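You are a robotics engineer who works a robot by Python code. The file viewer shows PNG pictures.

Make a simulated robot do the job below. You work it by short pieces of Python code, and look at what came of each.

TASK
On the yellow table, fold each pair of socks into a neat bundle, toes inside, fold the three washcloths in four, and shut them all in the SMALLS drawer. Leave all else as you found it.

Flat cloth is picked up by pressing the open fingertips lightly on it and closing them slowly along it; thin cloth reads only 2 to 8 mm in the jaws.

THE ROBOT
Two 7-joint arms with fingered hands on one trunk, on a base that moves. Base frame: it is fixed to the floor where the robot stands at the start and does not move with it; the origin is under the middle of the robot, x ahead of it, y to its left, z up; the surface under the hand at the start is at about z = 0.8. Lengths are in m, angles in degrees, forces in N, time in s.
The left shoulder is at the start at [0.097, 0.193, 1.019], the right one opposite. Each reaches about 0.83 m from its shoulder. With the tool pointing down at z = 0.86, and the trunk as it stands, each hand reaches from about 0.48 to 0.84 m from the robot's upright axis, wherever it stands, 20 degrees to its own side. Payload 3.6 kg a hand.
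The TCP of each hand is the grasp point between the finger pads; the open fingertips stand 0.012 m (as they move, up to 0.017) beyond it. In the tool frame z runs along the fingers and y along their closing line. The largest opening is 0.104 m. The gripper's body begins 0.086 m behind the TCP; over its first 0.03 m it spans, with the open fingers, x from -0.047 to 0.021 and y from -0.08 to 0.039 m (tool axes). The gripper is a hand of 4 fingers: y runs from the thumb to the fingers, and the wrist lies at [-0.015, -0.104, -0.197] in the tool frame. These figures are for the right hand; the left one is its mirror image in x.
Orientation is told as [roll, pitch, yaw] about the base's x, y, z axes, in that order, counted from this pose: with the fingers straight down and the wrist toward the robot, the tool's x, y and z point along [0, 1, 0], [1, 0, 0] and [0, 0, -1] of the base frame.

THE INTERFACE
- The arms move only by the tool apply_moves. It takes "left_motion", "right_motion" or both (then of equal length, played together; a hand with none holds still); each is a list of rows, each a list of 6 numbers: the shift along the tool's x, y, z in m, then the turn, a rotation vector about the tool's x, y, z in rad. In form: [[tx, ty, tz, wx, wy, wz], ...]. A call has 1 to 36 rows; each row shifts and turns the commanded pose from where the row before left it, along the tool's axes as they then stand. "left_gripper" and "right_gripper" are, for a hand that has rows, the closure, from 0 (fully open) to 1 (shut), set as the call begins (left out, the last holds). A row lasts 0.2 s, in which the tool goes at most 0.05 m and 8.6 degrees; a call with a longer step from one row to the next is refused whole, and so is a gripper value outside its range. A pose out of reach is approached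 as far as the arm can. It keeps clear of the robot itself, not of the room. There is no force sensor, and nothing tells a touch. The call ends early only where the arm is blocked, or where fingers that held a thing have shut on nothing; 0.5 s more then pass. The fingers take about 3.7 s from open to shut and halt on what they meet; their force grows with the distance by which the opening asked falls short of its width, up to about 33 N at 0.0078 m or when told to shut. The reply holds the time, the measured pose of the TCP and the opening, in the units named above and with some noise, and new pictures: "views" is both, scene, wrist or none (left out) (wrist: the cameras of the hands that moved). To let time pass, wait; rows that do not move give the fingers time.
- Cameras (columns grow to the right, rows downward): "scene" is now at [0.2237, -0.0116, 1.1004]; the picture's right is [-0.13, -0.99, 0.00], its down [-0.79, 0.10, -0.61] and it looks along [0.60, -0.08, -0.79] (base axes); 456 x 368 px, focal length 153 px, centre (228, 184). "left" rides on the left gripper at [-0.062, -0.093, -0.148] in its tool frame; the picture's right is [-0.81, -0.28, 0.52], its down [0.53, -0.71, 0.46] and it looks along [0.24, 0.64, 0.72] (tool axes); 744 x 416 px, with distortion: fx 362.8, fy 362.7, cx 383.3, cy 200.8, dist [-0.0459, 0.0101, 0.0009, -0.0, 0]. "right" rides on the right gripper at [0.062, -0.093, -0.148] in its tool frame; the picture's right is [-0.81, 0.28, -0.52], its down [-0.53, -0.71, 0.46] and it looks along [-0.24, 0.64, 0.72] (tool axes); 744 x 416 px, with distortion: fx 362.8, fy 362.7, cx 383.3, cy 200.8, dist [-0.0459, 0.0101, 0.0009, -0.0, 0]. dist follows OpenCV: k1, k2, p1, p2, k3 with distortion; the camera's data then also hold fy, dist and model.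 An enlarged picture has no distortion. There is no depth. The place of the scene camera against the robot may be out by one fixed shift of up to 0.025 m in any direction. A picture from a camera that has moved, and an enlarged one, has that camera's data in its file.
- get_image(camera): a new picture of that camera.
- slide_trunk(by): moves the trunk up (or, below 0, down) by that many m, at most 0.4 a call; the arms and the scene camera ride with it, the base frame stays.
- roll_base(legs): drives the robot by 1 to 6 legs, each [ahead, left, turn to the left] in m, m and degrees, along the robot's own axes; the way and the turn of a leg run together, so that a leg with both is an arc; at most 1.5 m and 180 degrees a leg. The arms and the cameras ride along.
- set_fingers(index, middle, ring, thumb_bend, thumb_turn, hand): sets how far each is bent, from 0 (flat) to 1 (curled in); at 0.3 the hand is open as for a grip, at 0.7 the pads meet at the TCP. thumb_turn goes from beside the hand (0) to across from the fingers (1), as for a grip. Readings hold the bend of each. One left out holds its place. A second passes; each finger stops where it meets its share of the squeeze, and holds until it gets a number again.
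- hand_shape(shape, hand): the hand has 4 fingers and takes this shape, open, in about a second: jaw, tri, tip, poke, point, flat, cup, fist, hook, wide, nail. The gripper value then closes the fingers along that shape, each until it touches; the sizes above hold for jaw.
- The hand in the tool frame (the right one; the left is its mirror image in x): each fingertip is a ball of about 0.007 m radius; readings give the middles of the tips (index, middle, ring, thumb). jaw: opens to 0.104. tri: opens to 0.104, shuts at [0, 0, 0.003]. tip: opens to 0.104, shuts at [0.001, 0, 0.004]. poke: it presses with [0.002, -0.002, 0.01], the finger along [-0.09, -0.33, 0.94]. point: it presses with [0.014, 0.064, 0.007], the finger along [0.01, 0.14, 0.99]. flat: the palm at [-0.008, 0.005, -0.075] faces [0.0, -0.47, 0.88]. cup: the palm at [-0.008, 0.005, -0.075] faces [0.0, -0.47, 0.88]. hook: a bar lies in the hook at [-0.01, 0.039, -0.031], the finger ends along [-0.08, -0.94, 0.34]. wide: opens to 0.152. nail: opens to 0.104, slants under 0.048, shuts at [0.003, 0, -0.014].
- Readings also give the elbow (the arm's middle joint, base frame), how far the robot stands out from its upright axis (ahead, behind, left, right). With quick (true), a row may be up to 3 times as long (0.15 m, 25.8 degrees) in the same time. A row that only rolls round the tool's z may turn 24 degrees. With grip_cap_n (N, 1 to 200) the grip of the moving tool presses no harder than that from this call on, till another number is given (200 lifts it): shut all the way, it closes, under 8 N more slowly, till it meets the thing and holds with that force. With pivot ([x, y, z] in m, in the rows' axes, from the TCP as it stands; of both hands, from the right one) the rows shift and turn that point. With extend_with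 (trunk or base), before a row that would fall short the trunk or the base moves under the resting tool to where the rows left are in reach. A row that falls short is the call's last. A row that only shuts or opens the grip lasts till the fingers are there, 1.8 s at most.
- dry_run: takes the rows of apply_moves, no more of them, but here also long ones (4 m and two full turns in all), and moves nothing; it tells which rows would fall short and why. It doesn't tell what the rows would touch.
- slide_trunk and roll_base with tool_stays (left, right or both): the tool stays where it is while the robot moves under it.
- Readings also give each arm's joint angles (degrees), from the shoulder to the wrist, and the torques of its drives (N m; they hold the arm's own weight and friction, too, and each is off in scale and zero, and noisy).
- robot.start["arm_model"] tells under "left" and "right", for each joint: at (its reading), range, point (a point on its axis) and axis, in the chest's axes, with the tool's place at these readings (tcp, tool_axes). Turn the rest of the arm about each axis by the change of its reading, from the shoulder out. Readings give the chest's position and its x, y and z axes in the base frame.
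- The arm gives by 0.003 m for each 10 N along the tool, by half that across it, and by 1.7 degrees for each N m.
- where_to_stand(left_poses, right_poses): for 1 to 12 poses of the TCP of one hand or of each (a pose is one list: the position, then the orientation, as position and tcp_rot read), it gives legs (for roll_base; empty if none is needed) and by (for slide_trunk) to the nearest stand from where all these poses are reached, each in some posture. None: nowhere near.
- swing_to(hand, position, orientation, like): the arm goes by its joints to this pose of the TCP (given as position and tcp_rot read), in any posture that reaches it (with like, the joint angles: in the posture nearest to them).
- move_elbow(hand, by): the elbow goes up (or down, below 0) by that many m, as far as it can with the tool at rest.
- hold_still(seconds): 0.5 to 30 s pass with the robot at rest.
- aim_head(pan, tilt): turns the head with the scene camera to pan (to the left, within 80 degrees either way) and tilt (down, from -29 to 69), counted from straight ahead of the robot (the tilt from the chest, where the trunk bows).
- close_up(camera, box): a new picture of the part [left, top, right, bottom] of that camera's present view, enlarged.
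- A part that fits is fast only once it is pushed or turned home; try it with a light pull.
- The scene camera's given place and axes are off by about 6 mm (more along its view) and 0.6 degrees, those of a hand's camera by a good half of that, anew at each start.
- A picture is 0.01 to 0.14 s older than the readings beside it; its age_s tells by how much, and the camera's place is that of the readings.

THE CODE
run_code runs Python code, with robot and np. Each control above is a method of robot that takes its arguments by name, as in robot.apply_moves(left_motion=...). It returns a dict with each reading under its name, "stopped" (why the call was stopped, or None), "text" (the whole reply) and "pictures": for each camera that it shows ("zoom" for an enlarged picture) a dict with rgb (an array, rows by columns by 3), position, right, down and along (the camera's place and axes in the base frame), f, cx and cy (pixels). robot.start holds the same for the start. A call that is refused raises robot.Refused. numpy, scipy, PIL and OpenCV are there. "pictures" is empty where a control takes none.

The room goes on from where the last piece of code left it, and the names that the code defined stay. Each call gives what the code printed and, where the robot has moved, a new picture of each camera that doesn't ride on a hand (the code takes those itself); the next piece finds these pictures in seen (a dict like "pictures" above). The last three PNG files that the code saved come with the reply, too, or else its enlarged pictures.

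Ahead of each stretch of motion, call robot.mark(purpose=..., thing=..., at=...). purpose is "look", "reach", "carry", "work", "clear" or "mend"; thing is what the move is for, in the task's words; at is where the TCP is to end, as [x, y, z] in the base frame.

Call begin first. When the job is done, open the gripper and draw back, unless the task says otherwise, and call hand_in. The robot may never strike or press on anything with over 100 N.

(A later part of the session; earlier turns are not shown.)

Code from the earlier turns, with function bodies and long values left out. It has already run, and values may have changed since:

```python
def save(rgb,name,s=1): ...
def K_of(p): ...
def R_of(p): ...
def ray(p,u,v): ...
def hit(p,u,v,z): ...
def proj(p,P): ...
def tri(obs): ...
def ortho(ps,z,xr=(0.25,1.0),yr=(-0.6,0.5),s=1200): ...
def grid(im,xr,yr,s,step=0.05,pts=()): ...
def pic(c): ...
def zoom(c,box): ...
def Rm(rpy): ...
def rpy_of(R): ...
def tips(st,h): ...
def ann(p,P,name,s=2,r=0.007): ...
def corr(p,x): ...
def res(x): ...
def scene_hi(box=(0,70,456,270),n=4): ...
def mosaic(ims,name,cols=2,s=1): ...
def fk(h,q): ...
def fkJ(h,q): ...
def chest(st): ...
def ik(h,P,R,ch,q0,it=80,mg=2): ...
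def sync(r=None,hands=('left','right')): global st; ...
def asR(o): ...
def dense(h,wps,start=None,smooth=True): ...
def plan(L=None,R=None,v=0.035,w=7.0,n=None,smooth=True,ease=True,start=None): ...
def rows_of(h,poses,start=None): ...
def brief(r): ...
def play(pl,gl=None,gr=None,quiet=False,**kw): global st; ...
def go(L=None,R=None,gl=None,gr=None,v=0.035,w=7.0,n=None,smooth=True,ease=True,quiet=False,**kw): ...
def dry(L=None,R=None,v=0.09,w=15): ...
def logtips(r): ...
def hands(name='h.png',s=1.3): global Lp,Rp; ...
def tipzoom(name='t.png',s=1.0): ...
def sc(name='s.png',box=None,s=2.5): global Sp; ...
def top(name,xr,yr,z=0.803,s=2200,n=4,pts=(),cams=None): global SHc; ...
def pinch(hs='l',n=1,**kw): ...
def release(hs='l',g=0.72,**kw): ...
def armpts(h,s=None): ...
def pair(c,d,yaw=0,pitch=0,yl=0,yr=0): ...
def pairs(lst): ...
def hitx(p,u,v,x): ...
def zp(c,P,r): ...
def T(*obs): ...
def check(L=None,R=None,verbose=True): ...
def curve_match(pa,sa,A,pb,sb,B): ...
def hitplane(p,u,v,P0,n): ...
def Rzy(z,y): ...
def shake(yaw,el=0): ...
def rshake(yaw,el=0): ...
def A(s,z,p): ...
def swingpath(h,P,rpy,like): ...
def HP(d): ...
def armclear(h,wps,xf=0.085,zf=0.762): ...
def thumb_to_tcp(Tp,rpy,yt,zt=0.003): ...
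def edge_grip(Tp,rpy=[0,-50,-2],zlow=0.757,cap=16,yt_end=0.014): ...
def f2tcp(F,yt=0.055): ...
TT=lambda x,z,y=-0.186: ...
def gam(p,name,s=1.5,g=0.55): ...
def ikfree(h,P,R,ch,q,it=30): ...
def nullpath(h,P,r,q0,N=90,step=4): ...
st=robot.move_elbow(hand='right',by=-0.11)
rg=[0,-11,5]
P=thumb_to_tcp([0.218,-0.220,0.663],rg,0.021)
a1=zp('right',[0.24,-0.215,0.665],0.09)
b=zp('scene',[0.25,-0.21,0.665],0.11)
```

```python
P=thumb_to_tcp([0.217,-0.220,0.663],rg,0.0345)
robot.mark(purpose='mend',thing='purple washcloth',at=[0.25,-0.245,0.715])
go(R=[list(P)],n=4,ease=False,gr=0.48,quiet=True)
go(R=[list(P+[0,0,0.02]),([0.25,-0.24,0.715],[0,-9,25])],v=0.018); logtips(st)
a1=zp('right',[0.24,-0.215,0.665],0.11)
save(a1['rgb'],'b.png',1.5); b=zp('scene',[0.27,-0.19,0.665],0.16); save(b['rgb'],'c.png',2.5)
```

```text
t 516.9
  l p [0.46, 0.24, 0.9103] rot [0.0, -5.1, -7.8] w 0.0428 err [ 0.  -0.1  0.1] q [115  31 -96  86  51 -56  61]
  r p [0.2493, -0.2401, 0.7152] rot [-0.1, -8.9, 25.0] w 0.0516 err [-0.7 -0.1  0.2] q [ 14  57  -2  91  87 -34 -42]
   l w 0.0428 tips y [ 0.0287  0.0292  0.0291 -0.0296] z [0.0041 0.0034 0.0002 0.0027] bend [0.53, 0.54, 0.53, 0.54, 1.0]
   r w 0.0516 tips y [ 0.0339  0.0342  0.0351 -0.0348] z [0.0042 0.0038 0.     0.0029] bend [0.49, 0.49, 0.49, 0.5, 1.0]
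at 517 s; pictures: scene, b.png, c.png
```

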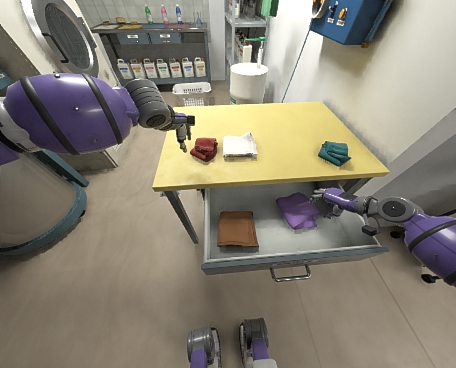

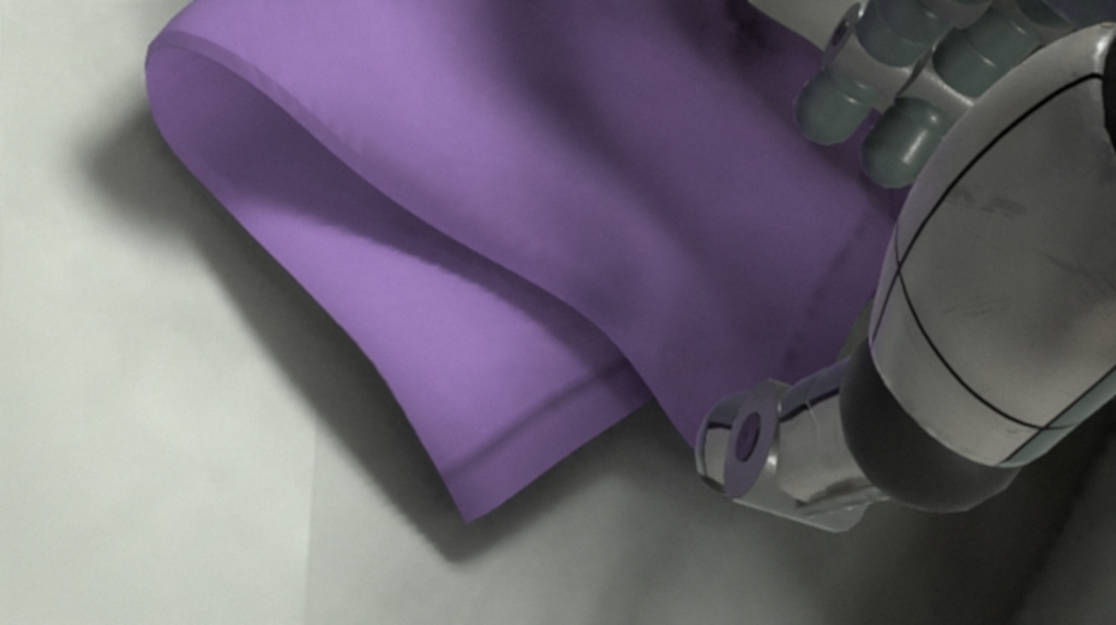

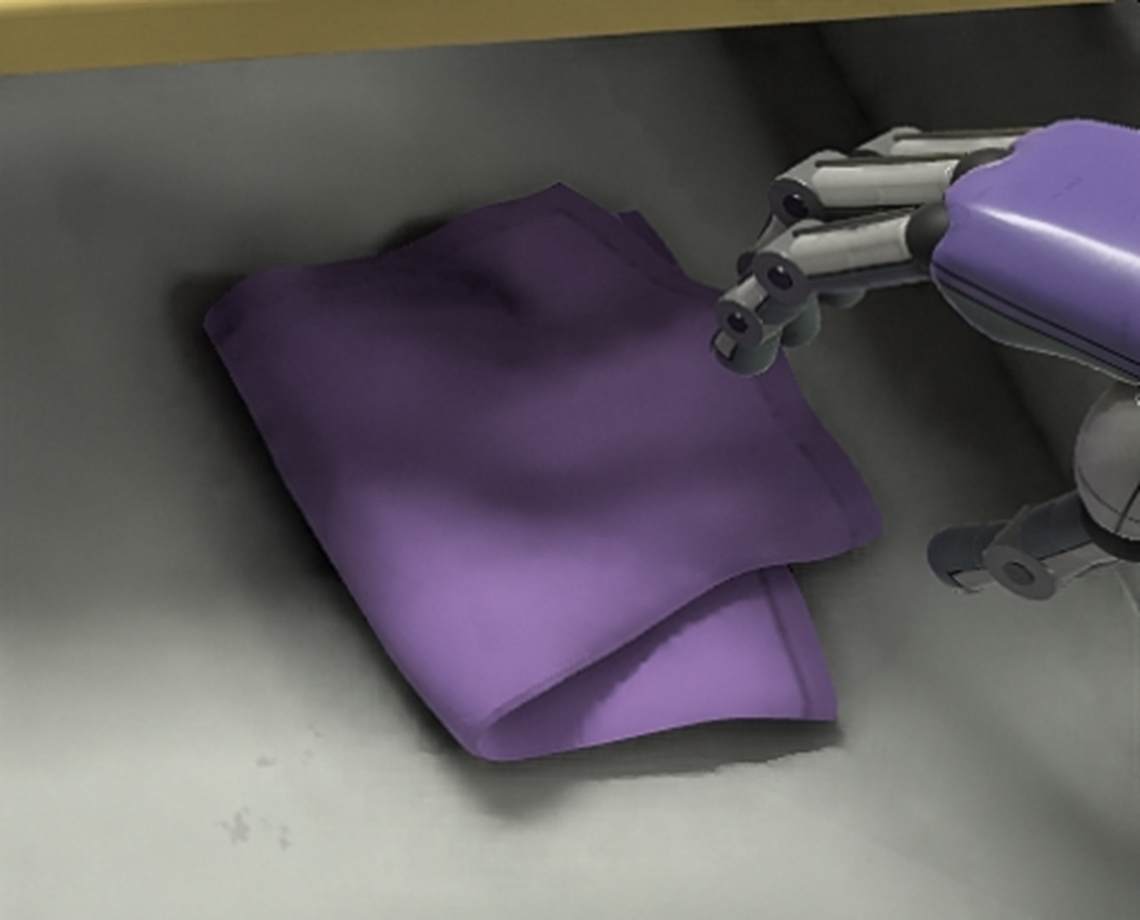

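```python
print('lower corner',T((a1,1.5,468,522),(b,2.5,836,718)),hit(a1,468/1.5,522/1.5,0.66).round(3),hit(b,836/2.5,718/2.5,0.66).round(3))
print('cross',hit(a1,652/1.5,398/1.5,0.665).round(3),hit(b,792/2.5,565/2.5,0.665).round(3))
print('upper corner',hit(b,876/2.5,540/2.5,0.665).round(3),'hem',hit(a1,836/1.5,362/1.5,0.67).round(3),hit(a1,872/1.5,290/1.5,0.675).round(3))
print('spine',hit(a1,148/1.5,65/1.5,0.664).round(3))
top('t.png',(0.15,0.40),(-0.33,-0.07),z=0.665,s=3600)
save(grid(ortho(pic('right'),0.665,(0.15,0.40),(-0.33,-0.07),3600),(0.15,0.40),(-0.33,-0.07),3600),'u.png')
```

```text
lower corner (array([ 0.196, -0.233,  0.661]), array([4.4, 4.4])) [ 0.201 -0.234  0.66 ] [ 0.192 -0.232  0.66 ]
cross [ 0.242 -0.24   0.665] [ 0.232 -0.237  0.665]
upper corner [ 0.236 -0.263  0.665] hem [ 0.281 -0.262  0.67 ] [ 0.301 -0.257  0.675]
spine [ 0.205 -0.133  0.664]
at 517 s; pictures: t.png, u.png
```

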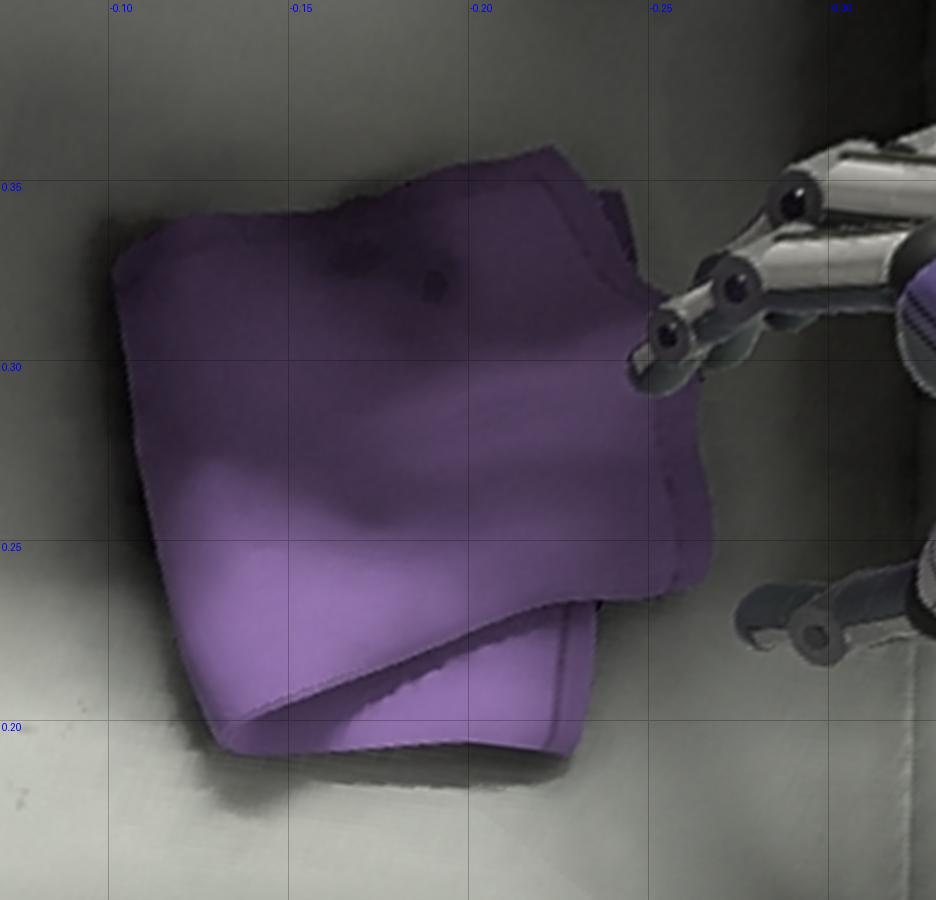

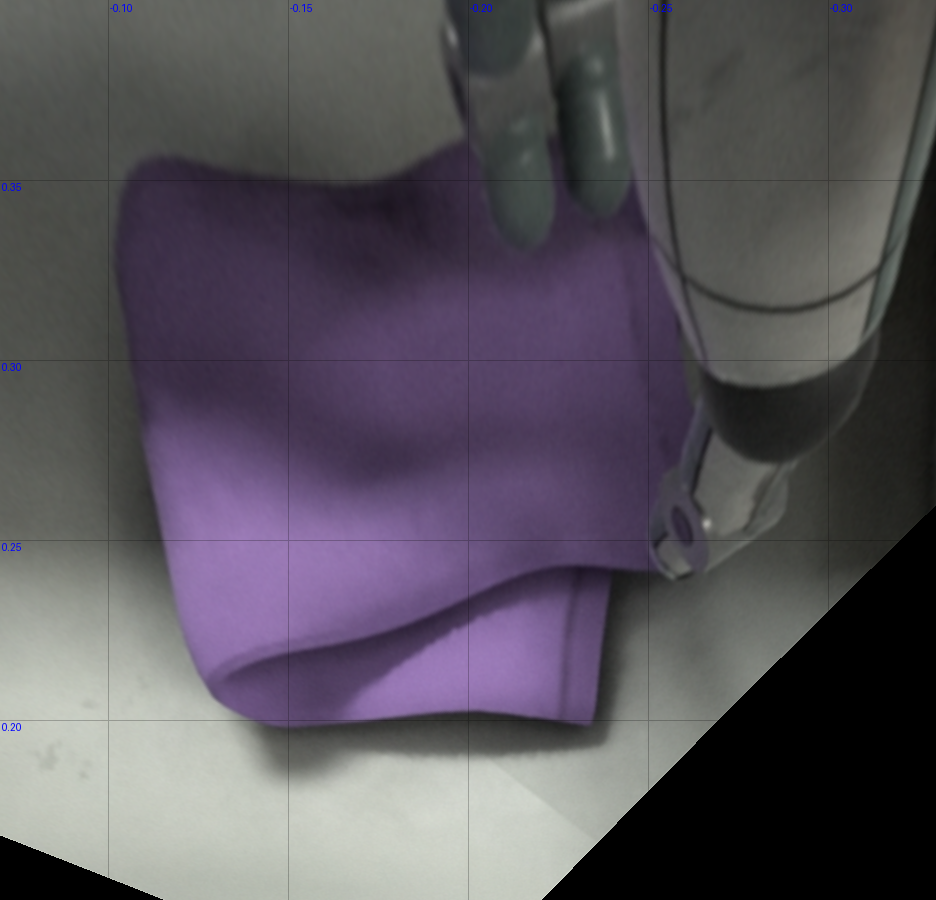

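```python
def fing_to_tcp(Fp,rpy,yf,zt=0.0038): return np.array(Fp)-Rm(rpy)@np.array([0,yf,zt])
for r in ([0,-12,35],[-8,-12,35],[-8,-12,25]):
    P=fing_to_tcp([0.270,-0.246,0.671],r,0.032); R=Rm(r)
    print(r,P.round(3),'thumb',(P+R@[0,-0.032,0.003]).round(3),'idx',(P+R@[0.006,0.032,0.004]).round(3),'mid',(P+R@[-0.011,0.032,0.004]).round(3))
    for nm,x in (('palm corner',[-0.047,-0.08,-0.086]),('palm c2',[-0.047,-0.05,-0.086]),('thumb knuckle',[-0.015,-0.06,-0.05]),('wrist',[-0.015,-0.104,-0.197]),('back',[-0.047,0.039,-0.1])): print('    ',nm,(P+R@x).round(3))
sc('s.png',[290,160,400,270],2.2)
print(hit(Sp,0,0,0.75))
```

```text
[0, -12, 35] [ 0.244 -0.264  0.668] thumb [ 0.219 -0.282  0.658] idx [ 0.267 -0.241  0.671] mid [ 0.276 -0.255  0.671]
     palm corner [ 0.192 -0.358  0.736]
     palm c2 [ 0.216 -0.341  0.742]
     thumb knuckle [ 0.196 -0.316  0.704]
     wrist [ 0.135 -0.359  0.839]
     back [ 0.285 -0.293  0.774]
[-8, -12, 35] [ 0.243 -0.264  0.668] thumb [ 0.219 -0.282  0.658] idx [ 0.267 -0.241  0.67 ] mid [ 0.276 -0.255  0.672]
     palm corner [ 0.184 -0.348  0.741]
     palm c2 [ 0.208 -0.331  0.747]
     thumb knuckle [ 0.191 -0.31   0.706]
     wrist [ 0.119 -0.336  0.839]
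     back [ 0.275 -0.281  0.779]
[-8, -12, 25] [ 0.241 -0.259  0.668] thumb [ 0.213 -0.272  0.658] idx [ 0.268 -0.241  0.67 ] mid [ 0.274 -0.256  0.672]
     palm corner [ 0.167 -0.332  0.741]
     palm c2 [ 0.194 -0.319  0.747]
     thumb knuckle [ 0.181 -0.296  0.706]
     wrist [ 0.106 -0.308  0.839]
     back [ 0.269 -0.282  0.779]
[ 0.49020059 -0.1386116   0.75      ]
at 517 s; pictures: s.png
```

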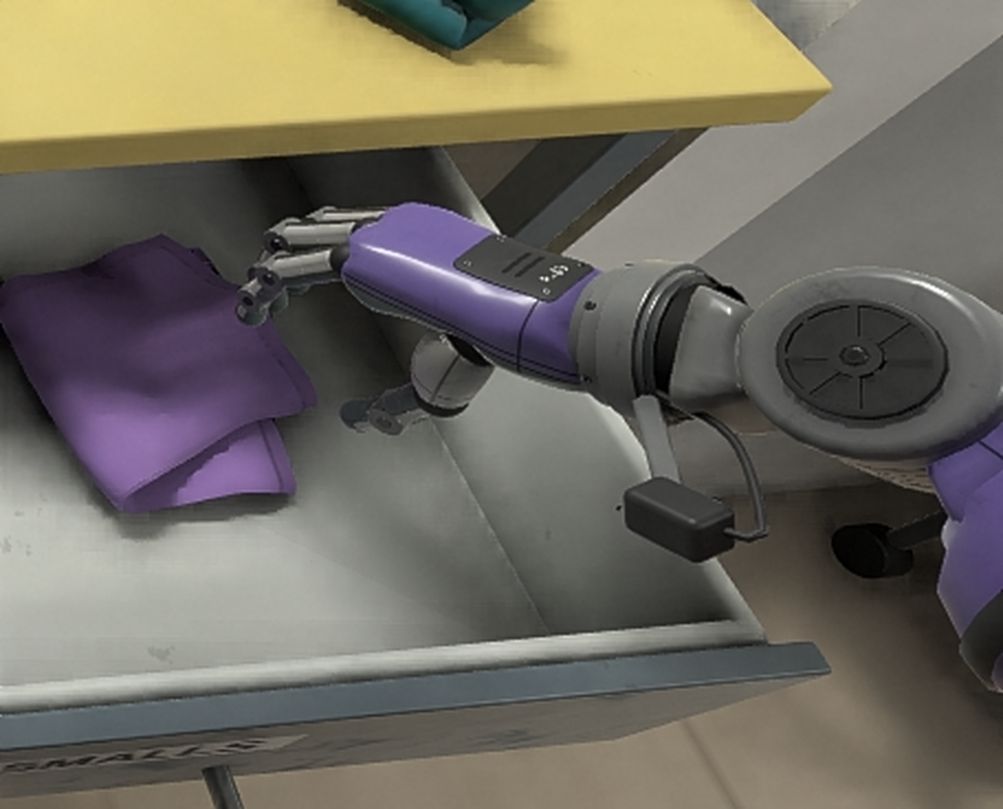

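```python
for u,v in [(545,620),(440,435),(290,165)]: print('floor corner',hit(Sp,u/2.2,v/2.2,0.649).round(3))
for u,v in [(735,618),(640,455),(480,220),(435,150)]:
    print('rim',[hit(Sp,u/2.2,v/2.2,z).round(3) for z in (0.73,0.745,0.76)])
```

```text
floor corner [ 0.115 -0.336  0.649]
floor corner [ 0.217 -0.337  0.649]
floor corner [ 0.411 -0.341  0.649]
rim [array([ 0.092, -0.356,  0.73 ]), array([ 0.089, -0.342,  0.745]), array([ 0.087, -0.327,  0.76 ])]
rim [array([ 0.168, -0.363,  0.73 ]), array([ 0.164, -0.349,  0.745]), array([ 0.159, -0.334,  0.76 ])]
rim [array([ 0.308, -0.364,  0.73 ]), array([ 0.299, -0.349,  0.745]), array([ 0.291, -0.334,  0.76 ])]
rim [array([ 0.358, -0.365,  0.73 ]), array([ 0.348, -0.351,  0.745]), array([ 0.338, -0.336,  0.76 ])]
at 517 s; pictures: none, as the robot has not moved
```

```python
rg=[-10,-12,27]; Fc=np.array([0.272,-0.2455,0.6705])
P=fing_to_tcp(Fc,rg,0.033)
robot.mark(purpose='mend',thing='purple washcloth',at=list(P))
W=[(list(P+[0,0,0.022]),rg),list(P)]
r=dry(R=W)
go(R=W,v=0.015); logtips(st); print(tips(st,'right').round(4), st['right_joint torques'])
a1=zp('right',[0.24,-0.245,0.665],0.08)
save(a1['rgb'],'b.png',1.5); b=zp('scene',[0.25,-0.23,0.665],0.11); save(b['rgb'],'c.png',2.5)
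```

```text
1 rows: every row is in reach
right fingertips at the last pose, as now bent (base frame): [[0.27, -0.24, 0.67], [0.277, -0.255, 0.672], [0.284, -0.27, 0.679], [0.212, -0.276, 0.657]]
t 518.3
  l p [0.4596, 0.2404, 0.9106] rot [0.0, -5.1, -7.8] w 0.0428 err [-0.4  0.3  0.4] q [115  31 -96  86  51 -56  61]
  r p [0.2419, -0.26, 0.6699] rot [-9.9, -11.7, 26.8] w 0.0520 err [-0.3 -0.1  2.6] q [ 12  50  -1  85  87 -25 -58]
   l w 0.0428 tips y [ 0.0287  0.0292  0.0291 -0.0296] z [0.0041 0.0034 0.0002 0.0027] bend [0.53, 0.54, 0.53, 0.54, 1.0]
   r w 0.052 tips y [ 0.0339  0.0342  0.0351 -0.0348] z [0.0042 0.0038 0.     0.0029] bend [0.49, 0.49, 0.49, 0.5, 1.0]
[[ 0.2701 -0.2399  0.6717]
 [ 0.2774 -0.2552  0.6751]
 [ 0.284  -0.2693  0.6817]
 [ 0.2119 -0.2749  0.6599]] [3.51, 9.32, 3.84, 1.57, -0.15, 0.34, -0.11]
at 518 s; pictures: scene, b.png, c.png
```

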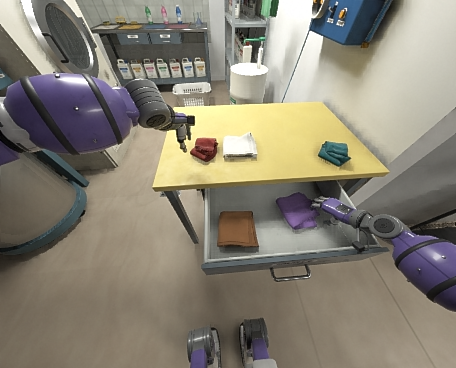

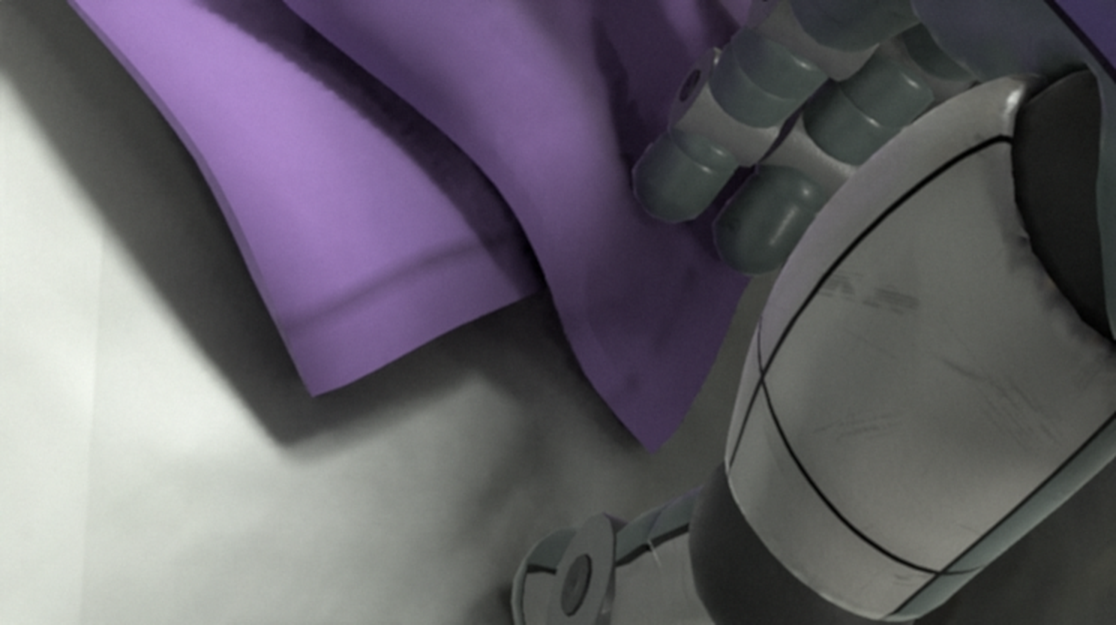

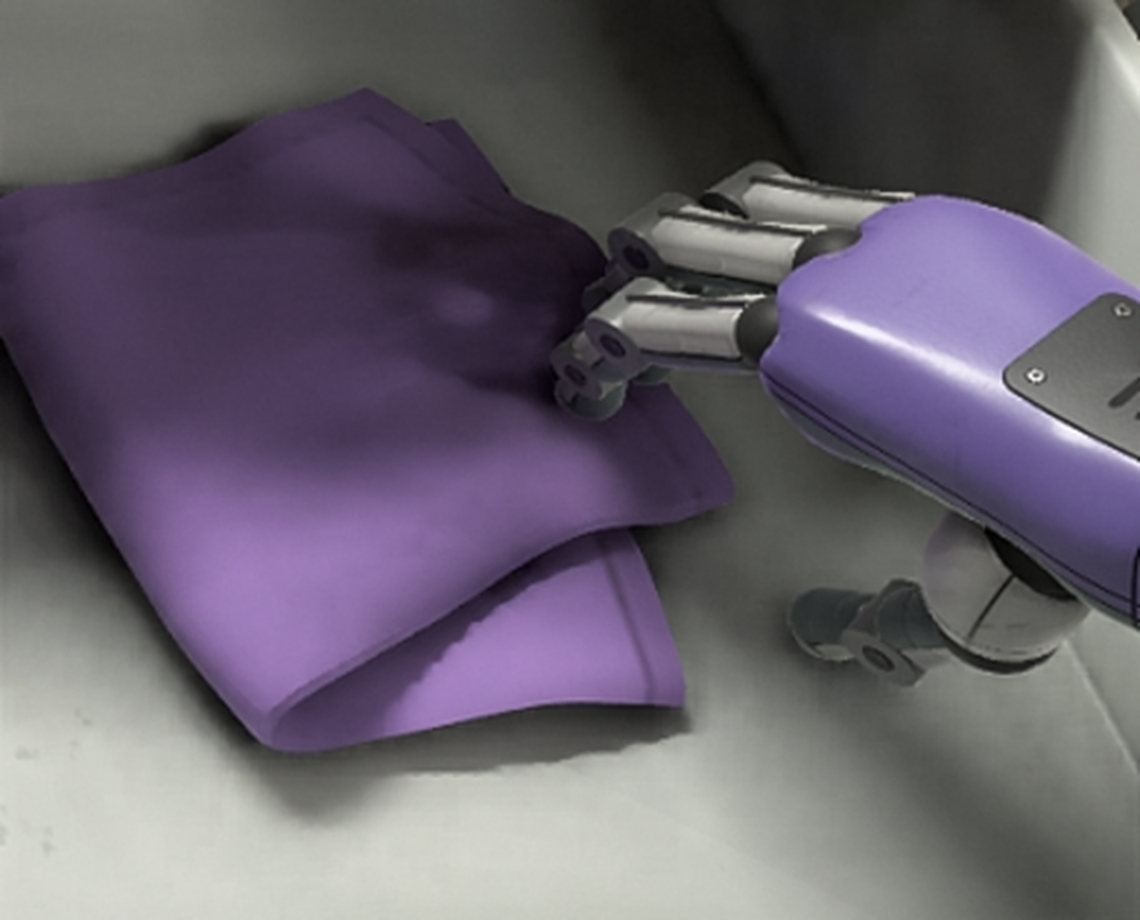

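```python
print(T((a1,1.5,652,450),(b,2.5,730,497)),T((a1,1.5,314,396),(b,2.5,685,706)))
P=fing_to_tcp(Fc+[-0.003,-0.0015,-0.001],rg,0.013)
robot.mark(purpose='mend',thing='purple washcloth',at=list(P))
go(R=[list(P)],n=6,ease=False,gr=1,grip_cap_n=14); logtips(st); print(tips(st,'right').round(4), st['right_joint torques'])
a1=zp('right',[0.24,-0.245,0.665],0.08)
save(a1['rgb'],'b.png',1.5); b=zp('scene',[0.25,-0.23,0.665],0.11); save(b['rgb'],'c.png',2.5)
```

```text
(array([ 0.239, -0.268,  0.663]), array([2.2, 2.2])) (array([ 0.193, -0.233,  0.663]), array([3.3, 3.3]))
t 520.0
  l p [0.46, 0.2401, 0.9103] rot [0.0, -5.1, -7.8] w 0.0428 err [0.  0.  0.1] q [115  31 -96  86  51 -56  61]
  r p [0.2561, -0.2526, 0.6711] rot [-9.8, -11.9, 26.8] w 0.0067 err [-0.6 -0.1  0.6] q [ 15  50  -3  85  84 -26 -55]
   l w 0.0428 tips y [ 0.0287  0.0292  0.0291 -0.0296] z [0.0041 0.0034 0.0002 0.0027] bend [0.53, 0.54, 0.53, 0.54, 1.0]
   r w 0.0067 tips y [ 0.0083  0.0083  0.0113 -0.0151] z [0.0038 0.0042 0.0004 0.0029] bend [0.68, 0.69, 0.67, 0.65, 1.0]
[[ 0.2622 -0.2446  0.6683]
 [ 0.2693 -0.2598  0.6707]
 [ 0.2777 -0.2729  0.6777]
 [ 0.2436 -0.2593  0.6652]] [4.03, 10.39, 5.07, 3.04, 0.06, 0.38, 0.0]
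at 520 s; pictures: scene, b.png, c.png
```

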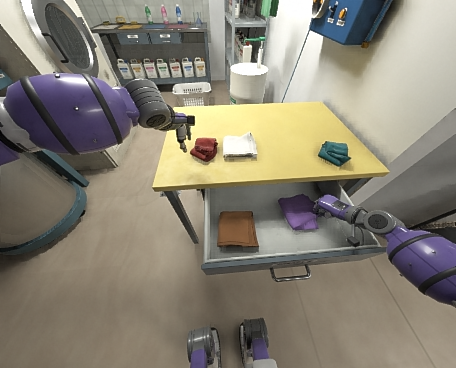

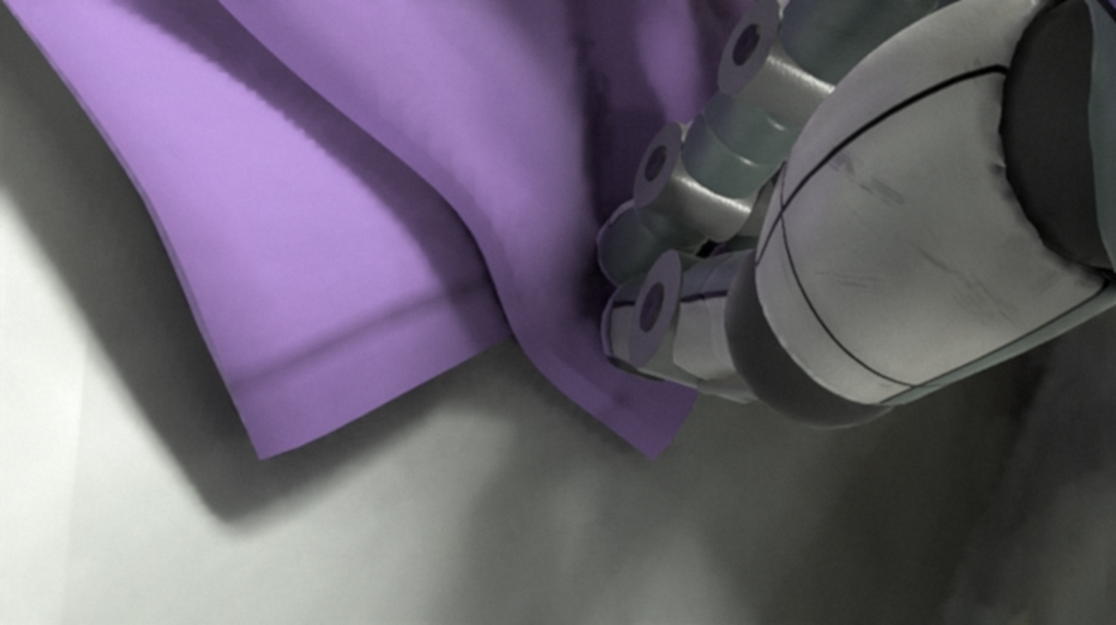

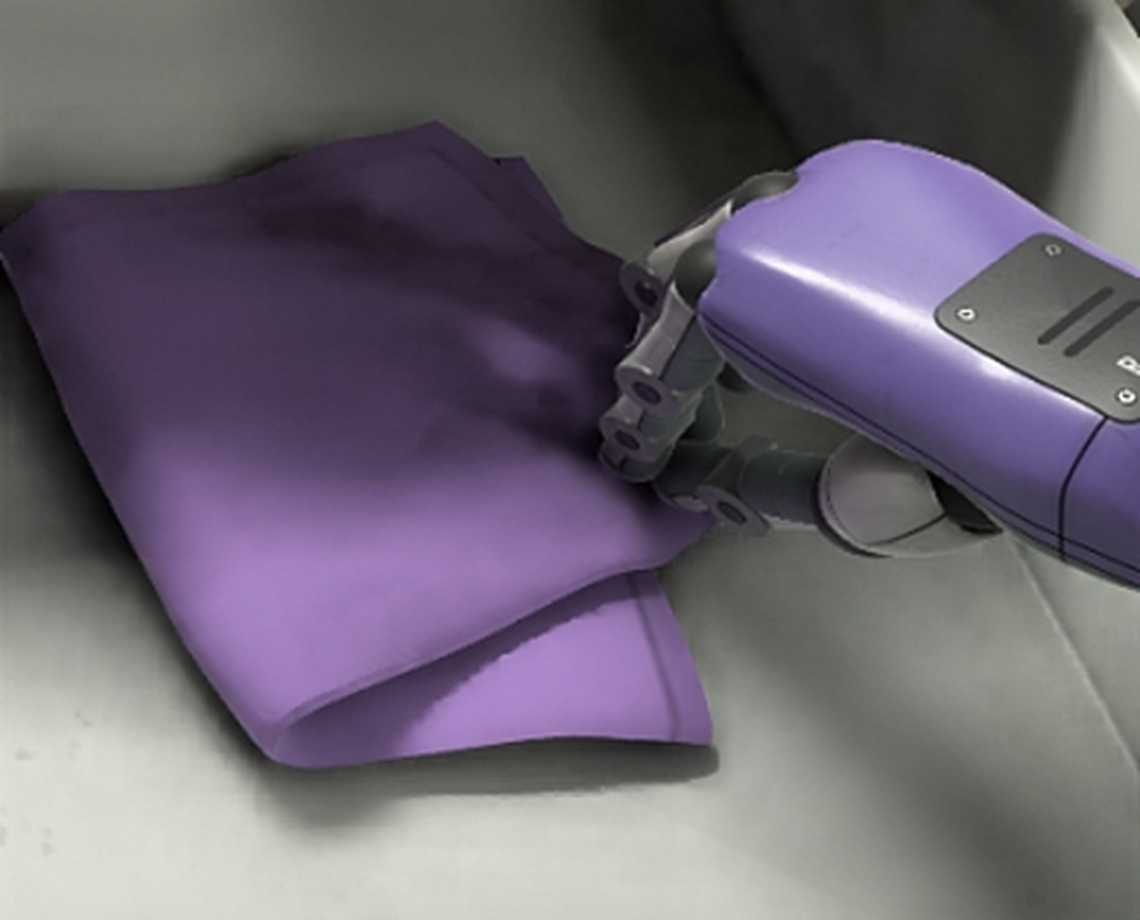

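```python
P2=P+[-0.004,0.006,0.022]
robot.mark(purpose='mend',thing='purple washcloth',at=list(P2))
go(R=[list(P2)],v=0.008); logtips(st)
a1=zp('right',[0.24,-0.245,0.675],0.08)
save(a1['rgb'],'b.png',1.5); b=zp('scene',[0.25,-0.23,0.665],0.11); save(b['rgb'],'c.png',2.5)
```

```text
t 521.7
  l p [0.4601, 0.24, 0.9103] rot [0.0, -5.1, -7.8] w 0.0428 err [ 0.1 -0.1  0.1] q [115  31 -96  86  51 -56  61]
  r p [0.2528, -0.2465, 0.6925] rot [-9.8, -11.8, 26.8] w 0.0000 err [0.1 0.  0. ] q [ 11  52  -2  91  79 -25 -46]
   l w 0.0428 tips y [ 0.0287  0.0292  0.0291 -0.0296] z [0.0041 0.0034 0.0002 0.0027] bend [0.53, 0.54, 0.53, 0.54, 1.0]
   r w 0.0 tips y [ 0.002   0.0021  0.0029 -0.0059] z [ 0.003   0.0048 -0.0002  0.0029] bend [0.69, 0.71, 0.71, 0.7, 1.0]
at 525 s; pictures: scene, b.png, c.png
```

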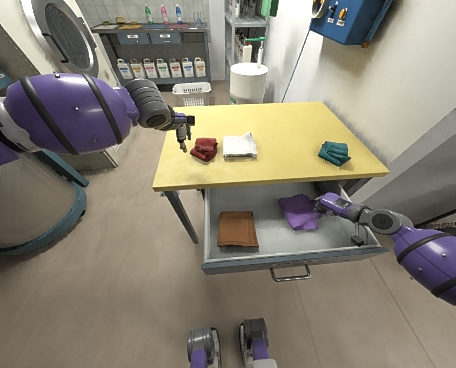

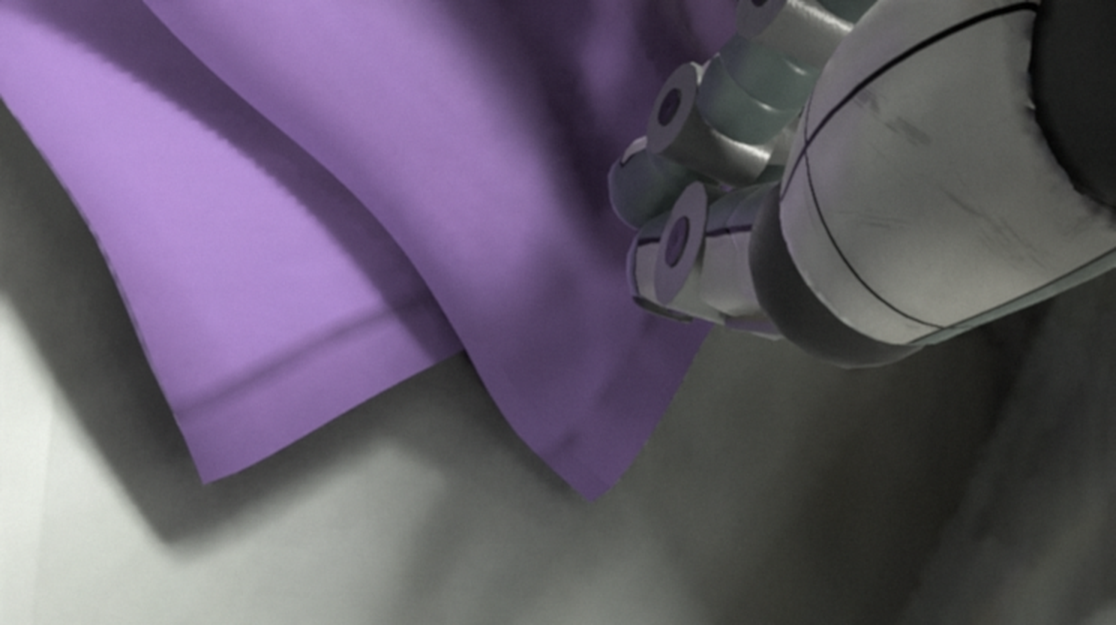

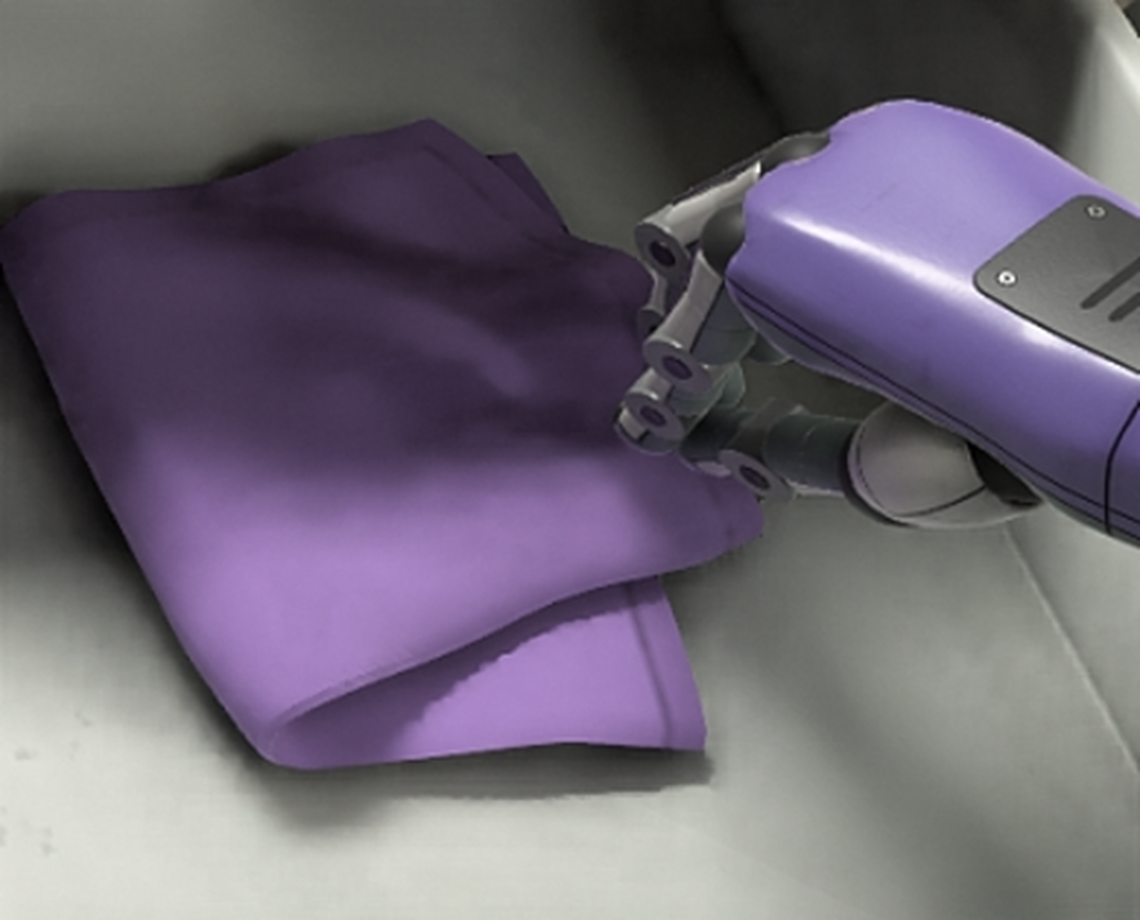

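```python
print('upper corner',T((a1,1.5,592,501),(b,2.5,762,532)),'lower',T((a1,1.5,204,484),(b,2.5,705,750)))
for nm,u,v,z in [('uc',592,501,0.662),('cross',466,352,0.665),('hem',660,420,0.665),('hem2',712,325,0.667),('edge',520,432,0.665),('lc',204,484,0.663)]: print(nm,hit(a1,u/1.5,v/1.5,z).round(4))
save(grid(ortho(pic('right'),0.665,(0.17,0.33),(-0.31,-0.15),5500),(0.17,0.33),(-0.31,-0.15),5500),'u.png')
```

```text
upper corner (array([ 0.229, -0.268,  0.667]), array([2.4, 2.4])) lower (array([ 0.183, -0.232,  0.665]), array([3.9, 3.9]))
uc [ 0.2354 -0.2716  0.662 ]
cross [ 0.2293 -0.242   0.665 ]
hem [ 0.2535 -0.2709  0.665 ]
hem2 [ 0.275  -0.2668  0.667 ]
edge [ 0.2291 -0.2558  0.665 ]
lc [ 0.1886 -0.2335  0.663 ]
at 527 s; pictures: u.png
```

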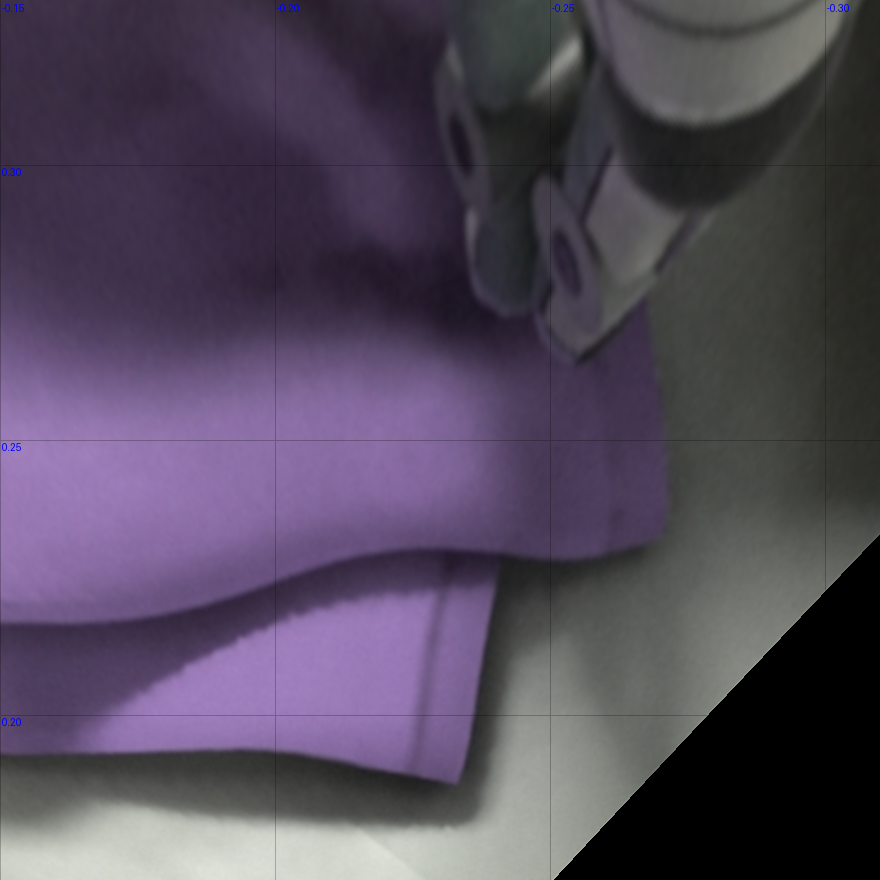

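```python
rg=[-5,-11,-3]
P=thumb_to_tcp([0.2135,-0.2525,0.657],rg,0.032)
robot.mark(purpose='mend',thing='purple washcloth',at=list(P))
W=[([0.248,-0.25,0.70],[-7,-11,12]),(list(P+[0,0,0.02]),rg),list(P)]
armclear('right',W)
go(R=W,n=9,gr=0.53); logtips(st); print(tips(st,'right').round(4), st['right_joint torques'])
a1=zp('right',[0.24,-0.245,0.665],0.08)
save(a1['rgb'],'b.png',1.5); b=zp('scene',[0.25,-0.23,0.665],0.11); save(b['rgb'],'c.png',2.5)
```

```text
clear over drawer front: forearm 0.028 camera 0.012 hand 0.010 q [ 11.  30.  11.  95.  30. -35.  -4.] elbow [-0.17 -0.19  0.9 ]
t 529.8
  l p [0.4597, 0.2402, 0.9106] rot [0.0, -5.1, -7.8] w 0.0428 err [-0.3  0.1  0.4] q [115  31 -96  86  51 -56  61]
  r p [0.2445, -0.2539, 0.6687] rot [-5.2, -11.2, -3.0] w 0.0484 err [ 0.2 -0.   2.7] q [ 11  30  12  96  30 -36  -5]
   l w 0.0428 tips y [ 0.0287  0.0292  0.0291 -0.0296] z [0.0041 0.0034 0.0002 0.0027] bend [0.53, 0.54, 0.53, 0.54, 1.0]
   r w 0.0484 tips y [ 0.0319  0.0311  0.0323 -0.0323] z [ 0.0043  0.0032 -0.0001  0.0033] bend [0.51, 0.51, 0.51, 0.51, 1.0]
[[ 0.2769 -0.2507  0.6702]
 [ 0.2748 -0.267   0.6726]
 [ 0.2742 -0.2831  0.6775]
 [ 0.2135 -0.2525  0.6592]] [3.06, 5.84, 2.92, 2.97, -0.21, 0.18, -0.04]
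at 530 s; pictures: scene, b.png, c.png
```

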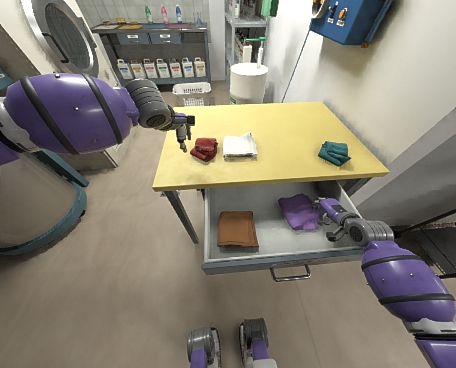

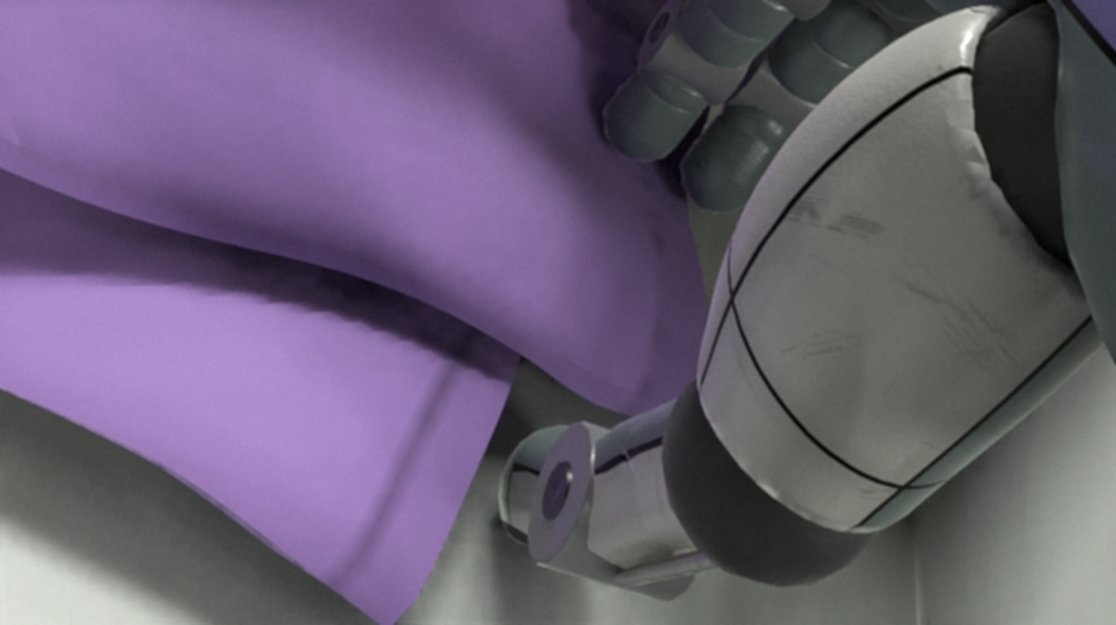

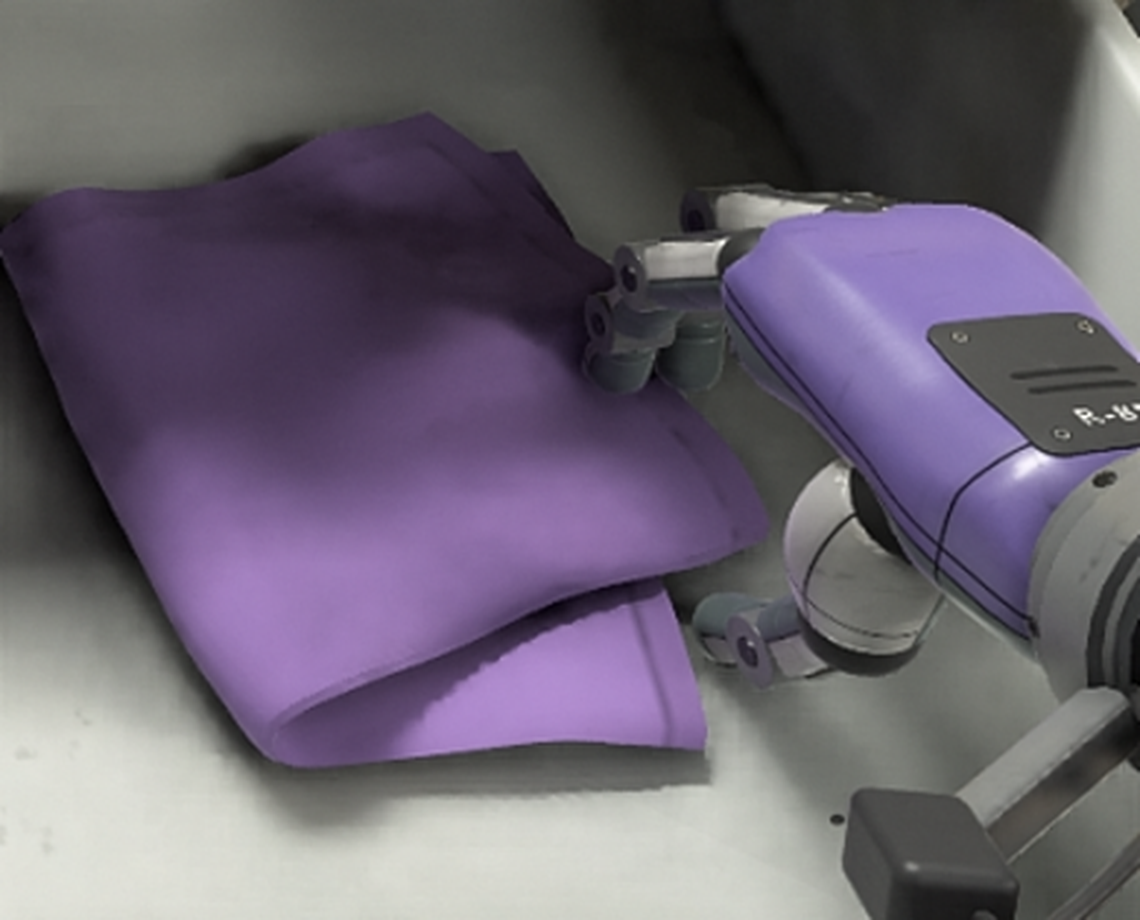

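```python
P=np.array([0.249,-0.2535,0.6615])
robot.mark(purpose='mend',thing='purple washcloth',at=list(P))
go(R=[list(P)],n=4,ease=False,gr=1,grip_cap_n=14,quiet=True); pinch('r',grip_cap_n=14); print(tips(st,'right').round(4), st['right_joint torques'])
a1=zp('right',[0.24,-0.245,0.665],0.08)
save(a1['rgb'],'b.png',1.5); b=zp('scene',[0.25,-0.23,0.665],0.11); save(b['rgb'],'c.png',2.5)
```

```text
t 532.2
  l p [0.4599, 0.2403, 0.9103] rot [0.0, -5.1, -7.8] w 0.0428 err [-0.1  0.2  0.1] q [115  31 -96  86  51 -56  61]
  r p [0.2509, -0.2539, 0.6665] rot [-5.2, -11.6, -3.0] w 0.0036 err [ 1.9 -0.4  5. ] q [ 13  30  12  94  30 -35  -5]
   l w 0.0428 tips y [ 0.0287  0.0292  0.0291 -0.0296] z [0.0041 0.0034 0.0002 0.0027] bend [0.53, 0.54, 0.53, 0.54, 1.0]
   r w 0.0036 tips y [ 0.0126  0.004   0.0008 -0.0109] z [ 0.0037  0.0058 -0.0001  0.0035] bend [0.66, 0.7, 0.71, 0.68, 1.0]
[[ 0.2644 -0.2483  0.6648]
 [ 0.2552 -0.2656  0.6626]
 [ 0.2497 -0.2814  0.6692]
 [ 0.241  -0.2523  0.6608]] [1.17, 5.17, 1.96, 1.61, -0.06, -0.5, -0.15]
at 533 s; pictures: scene, b.png, c.png
```

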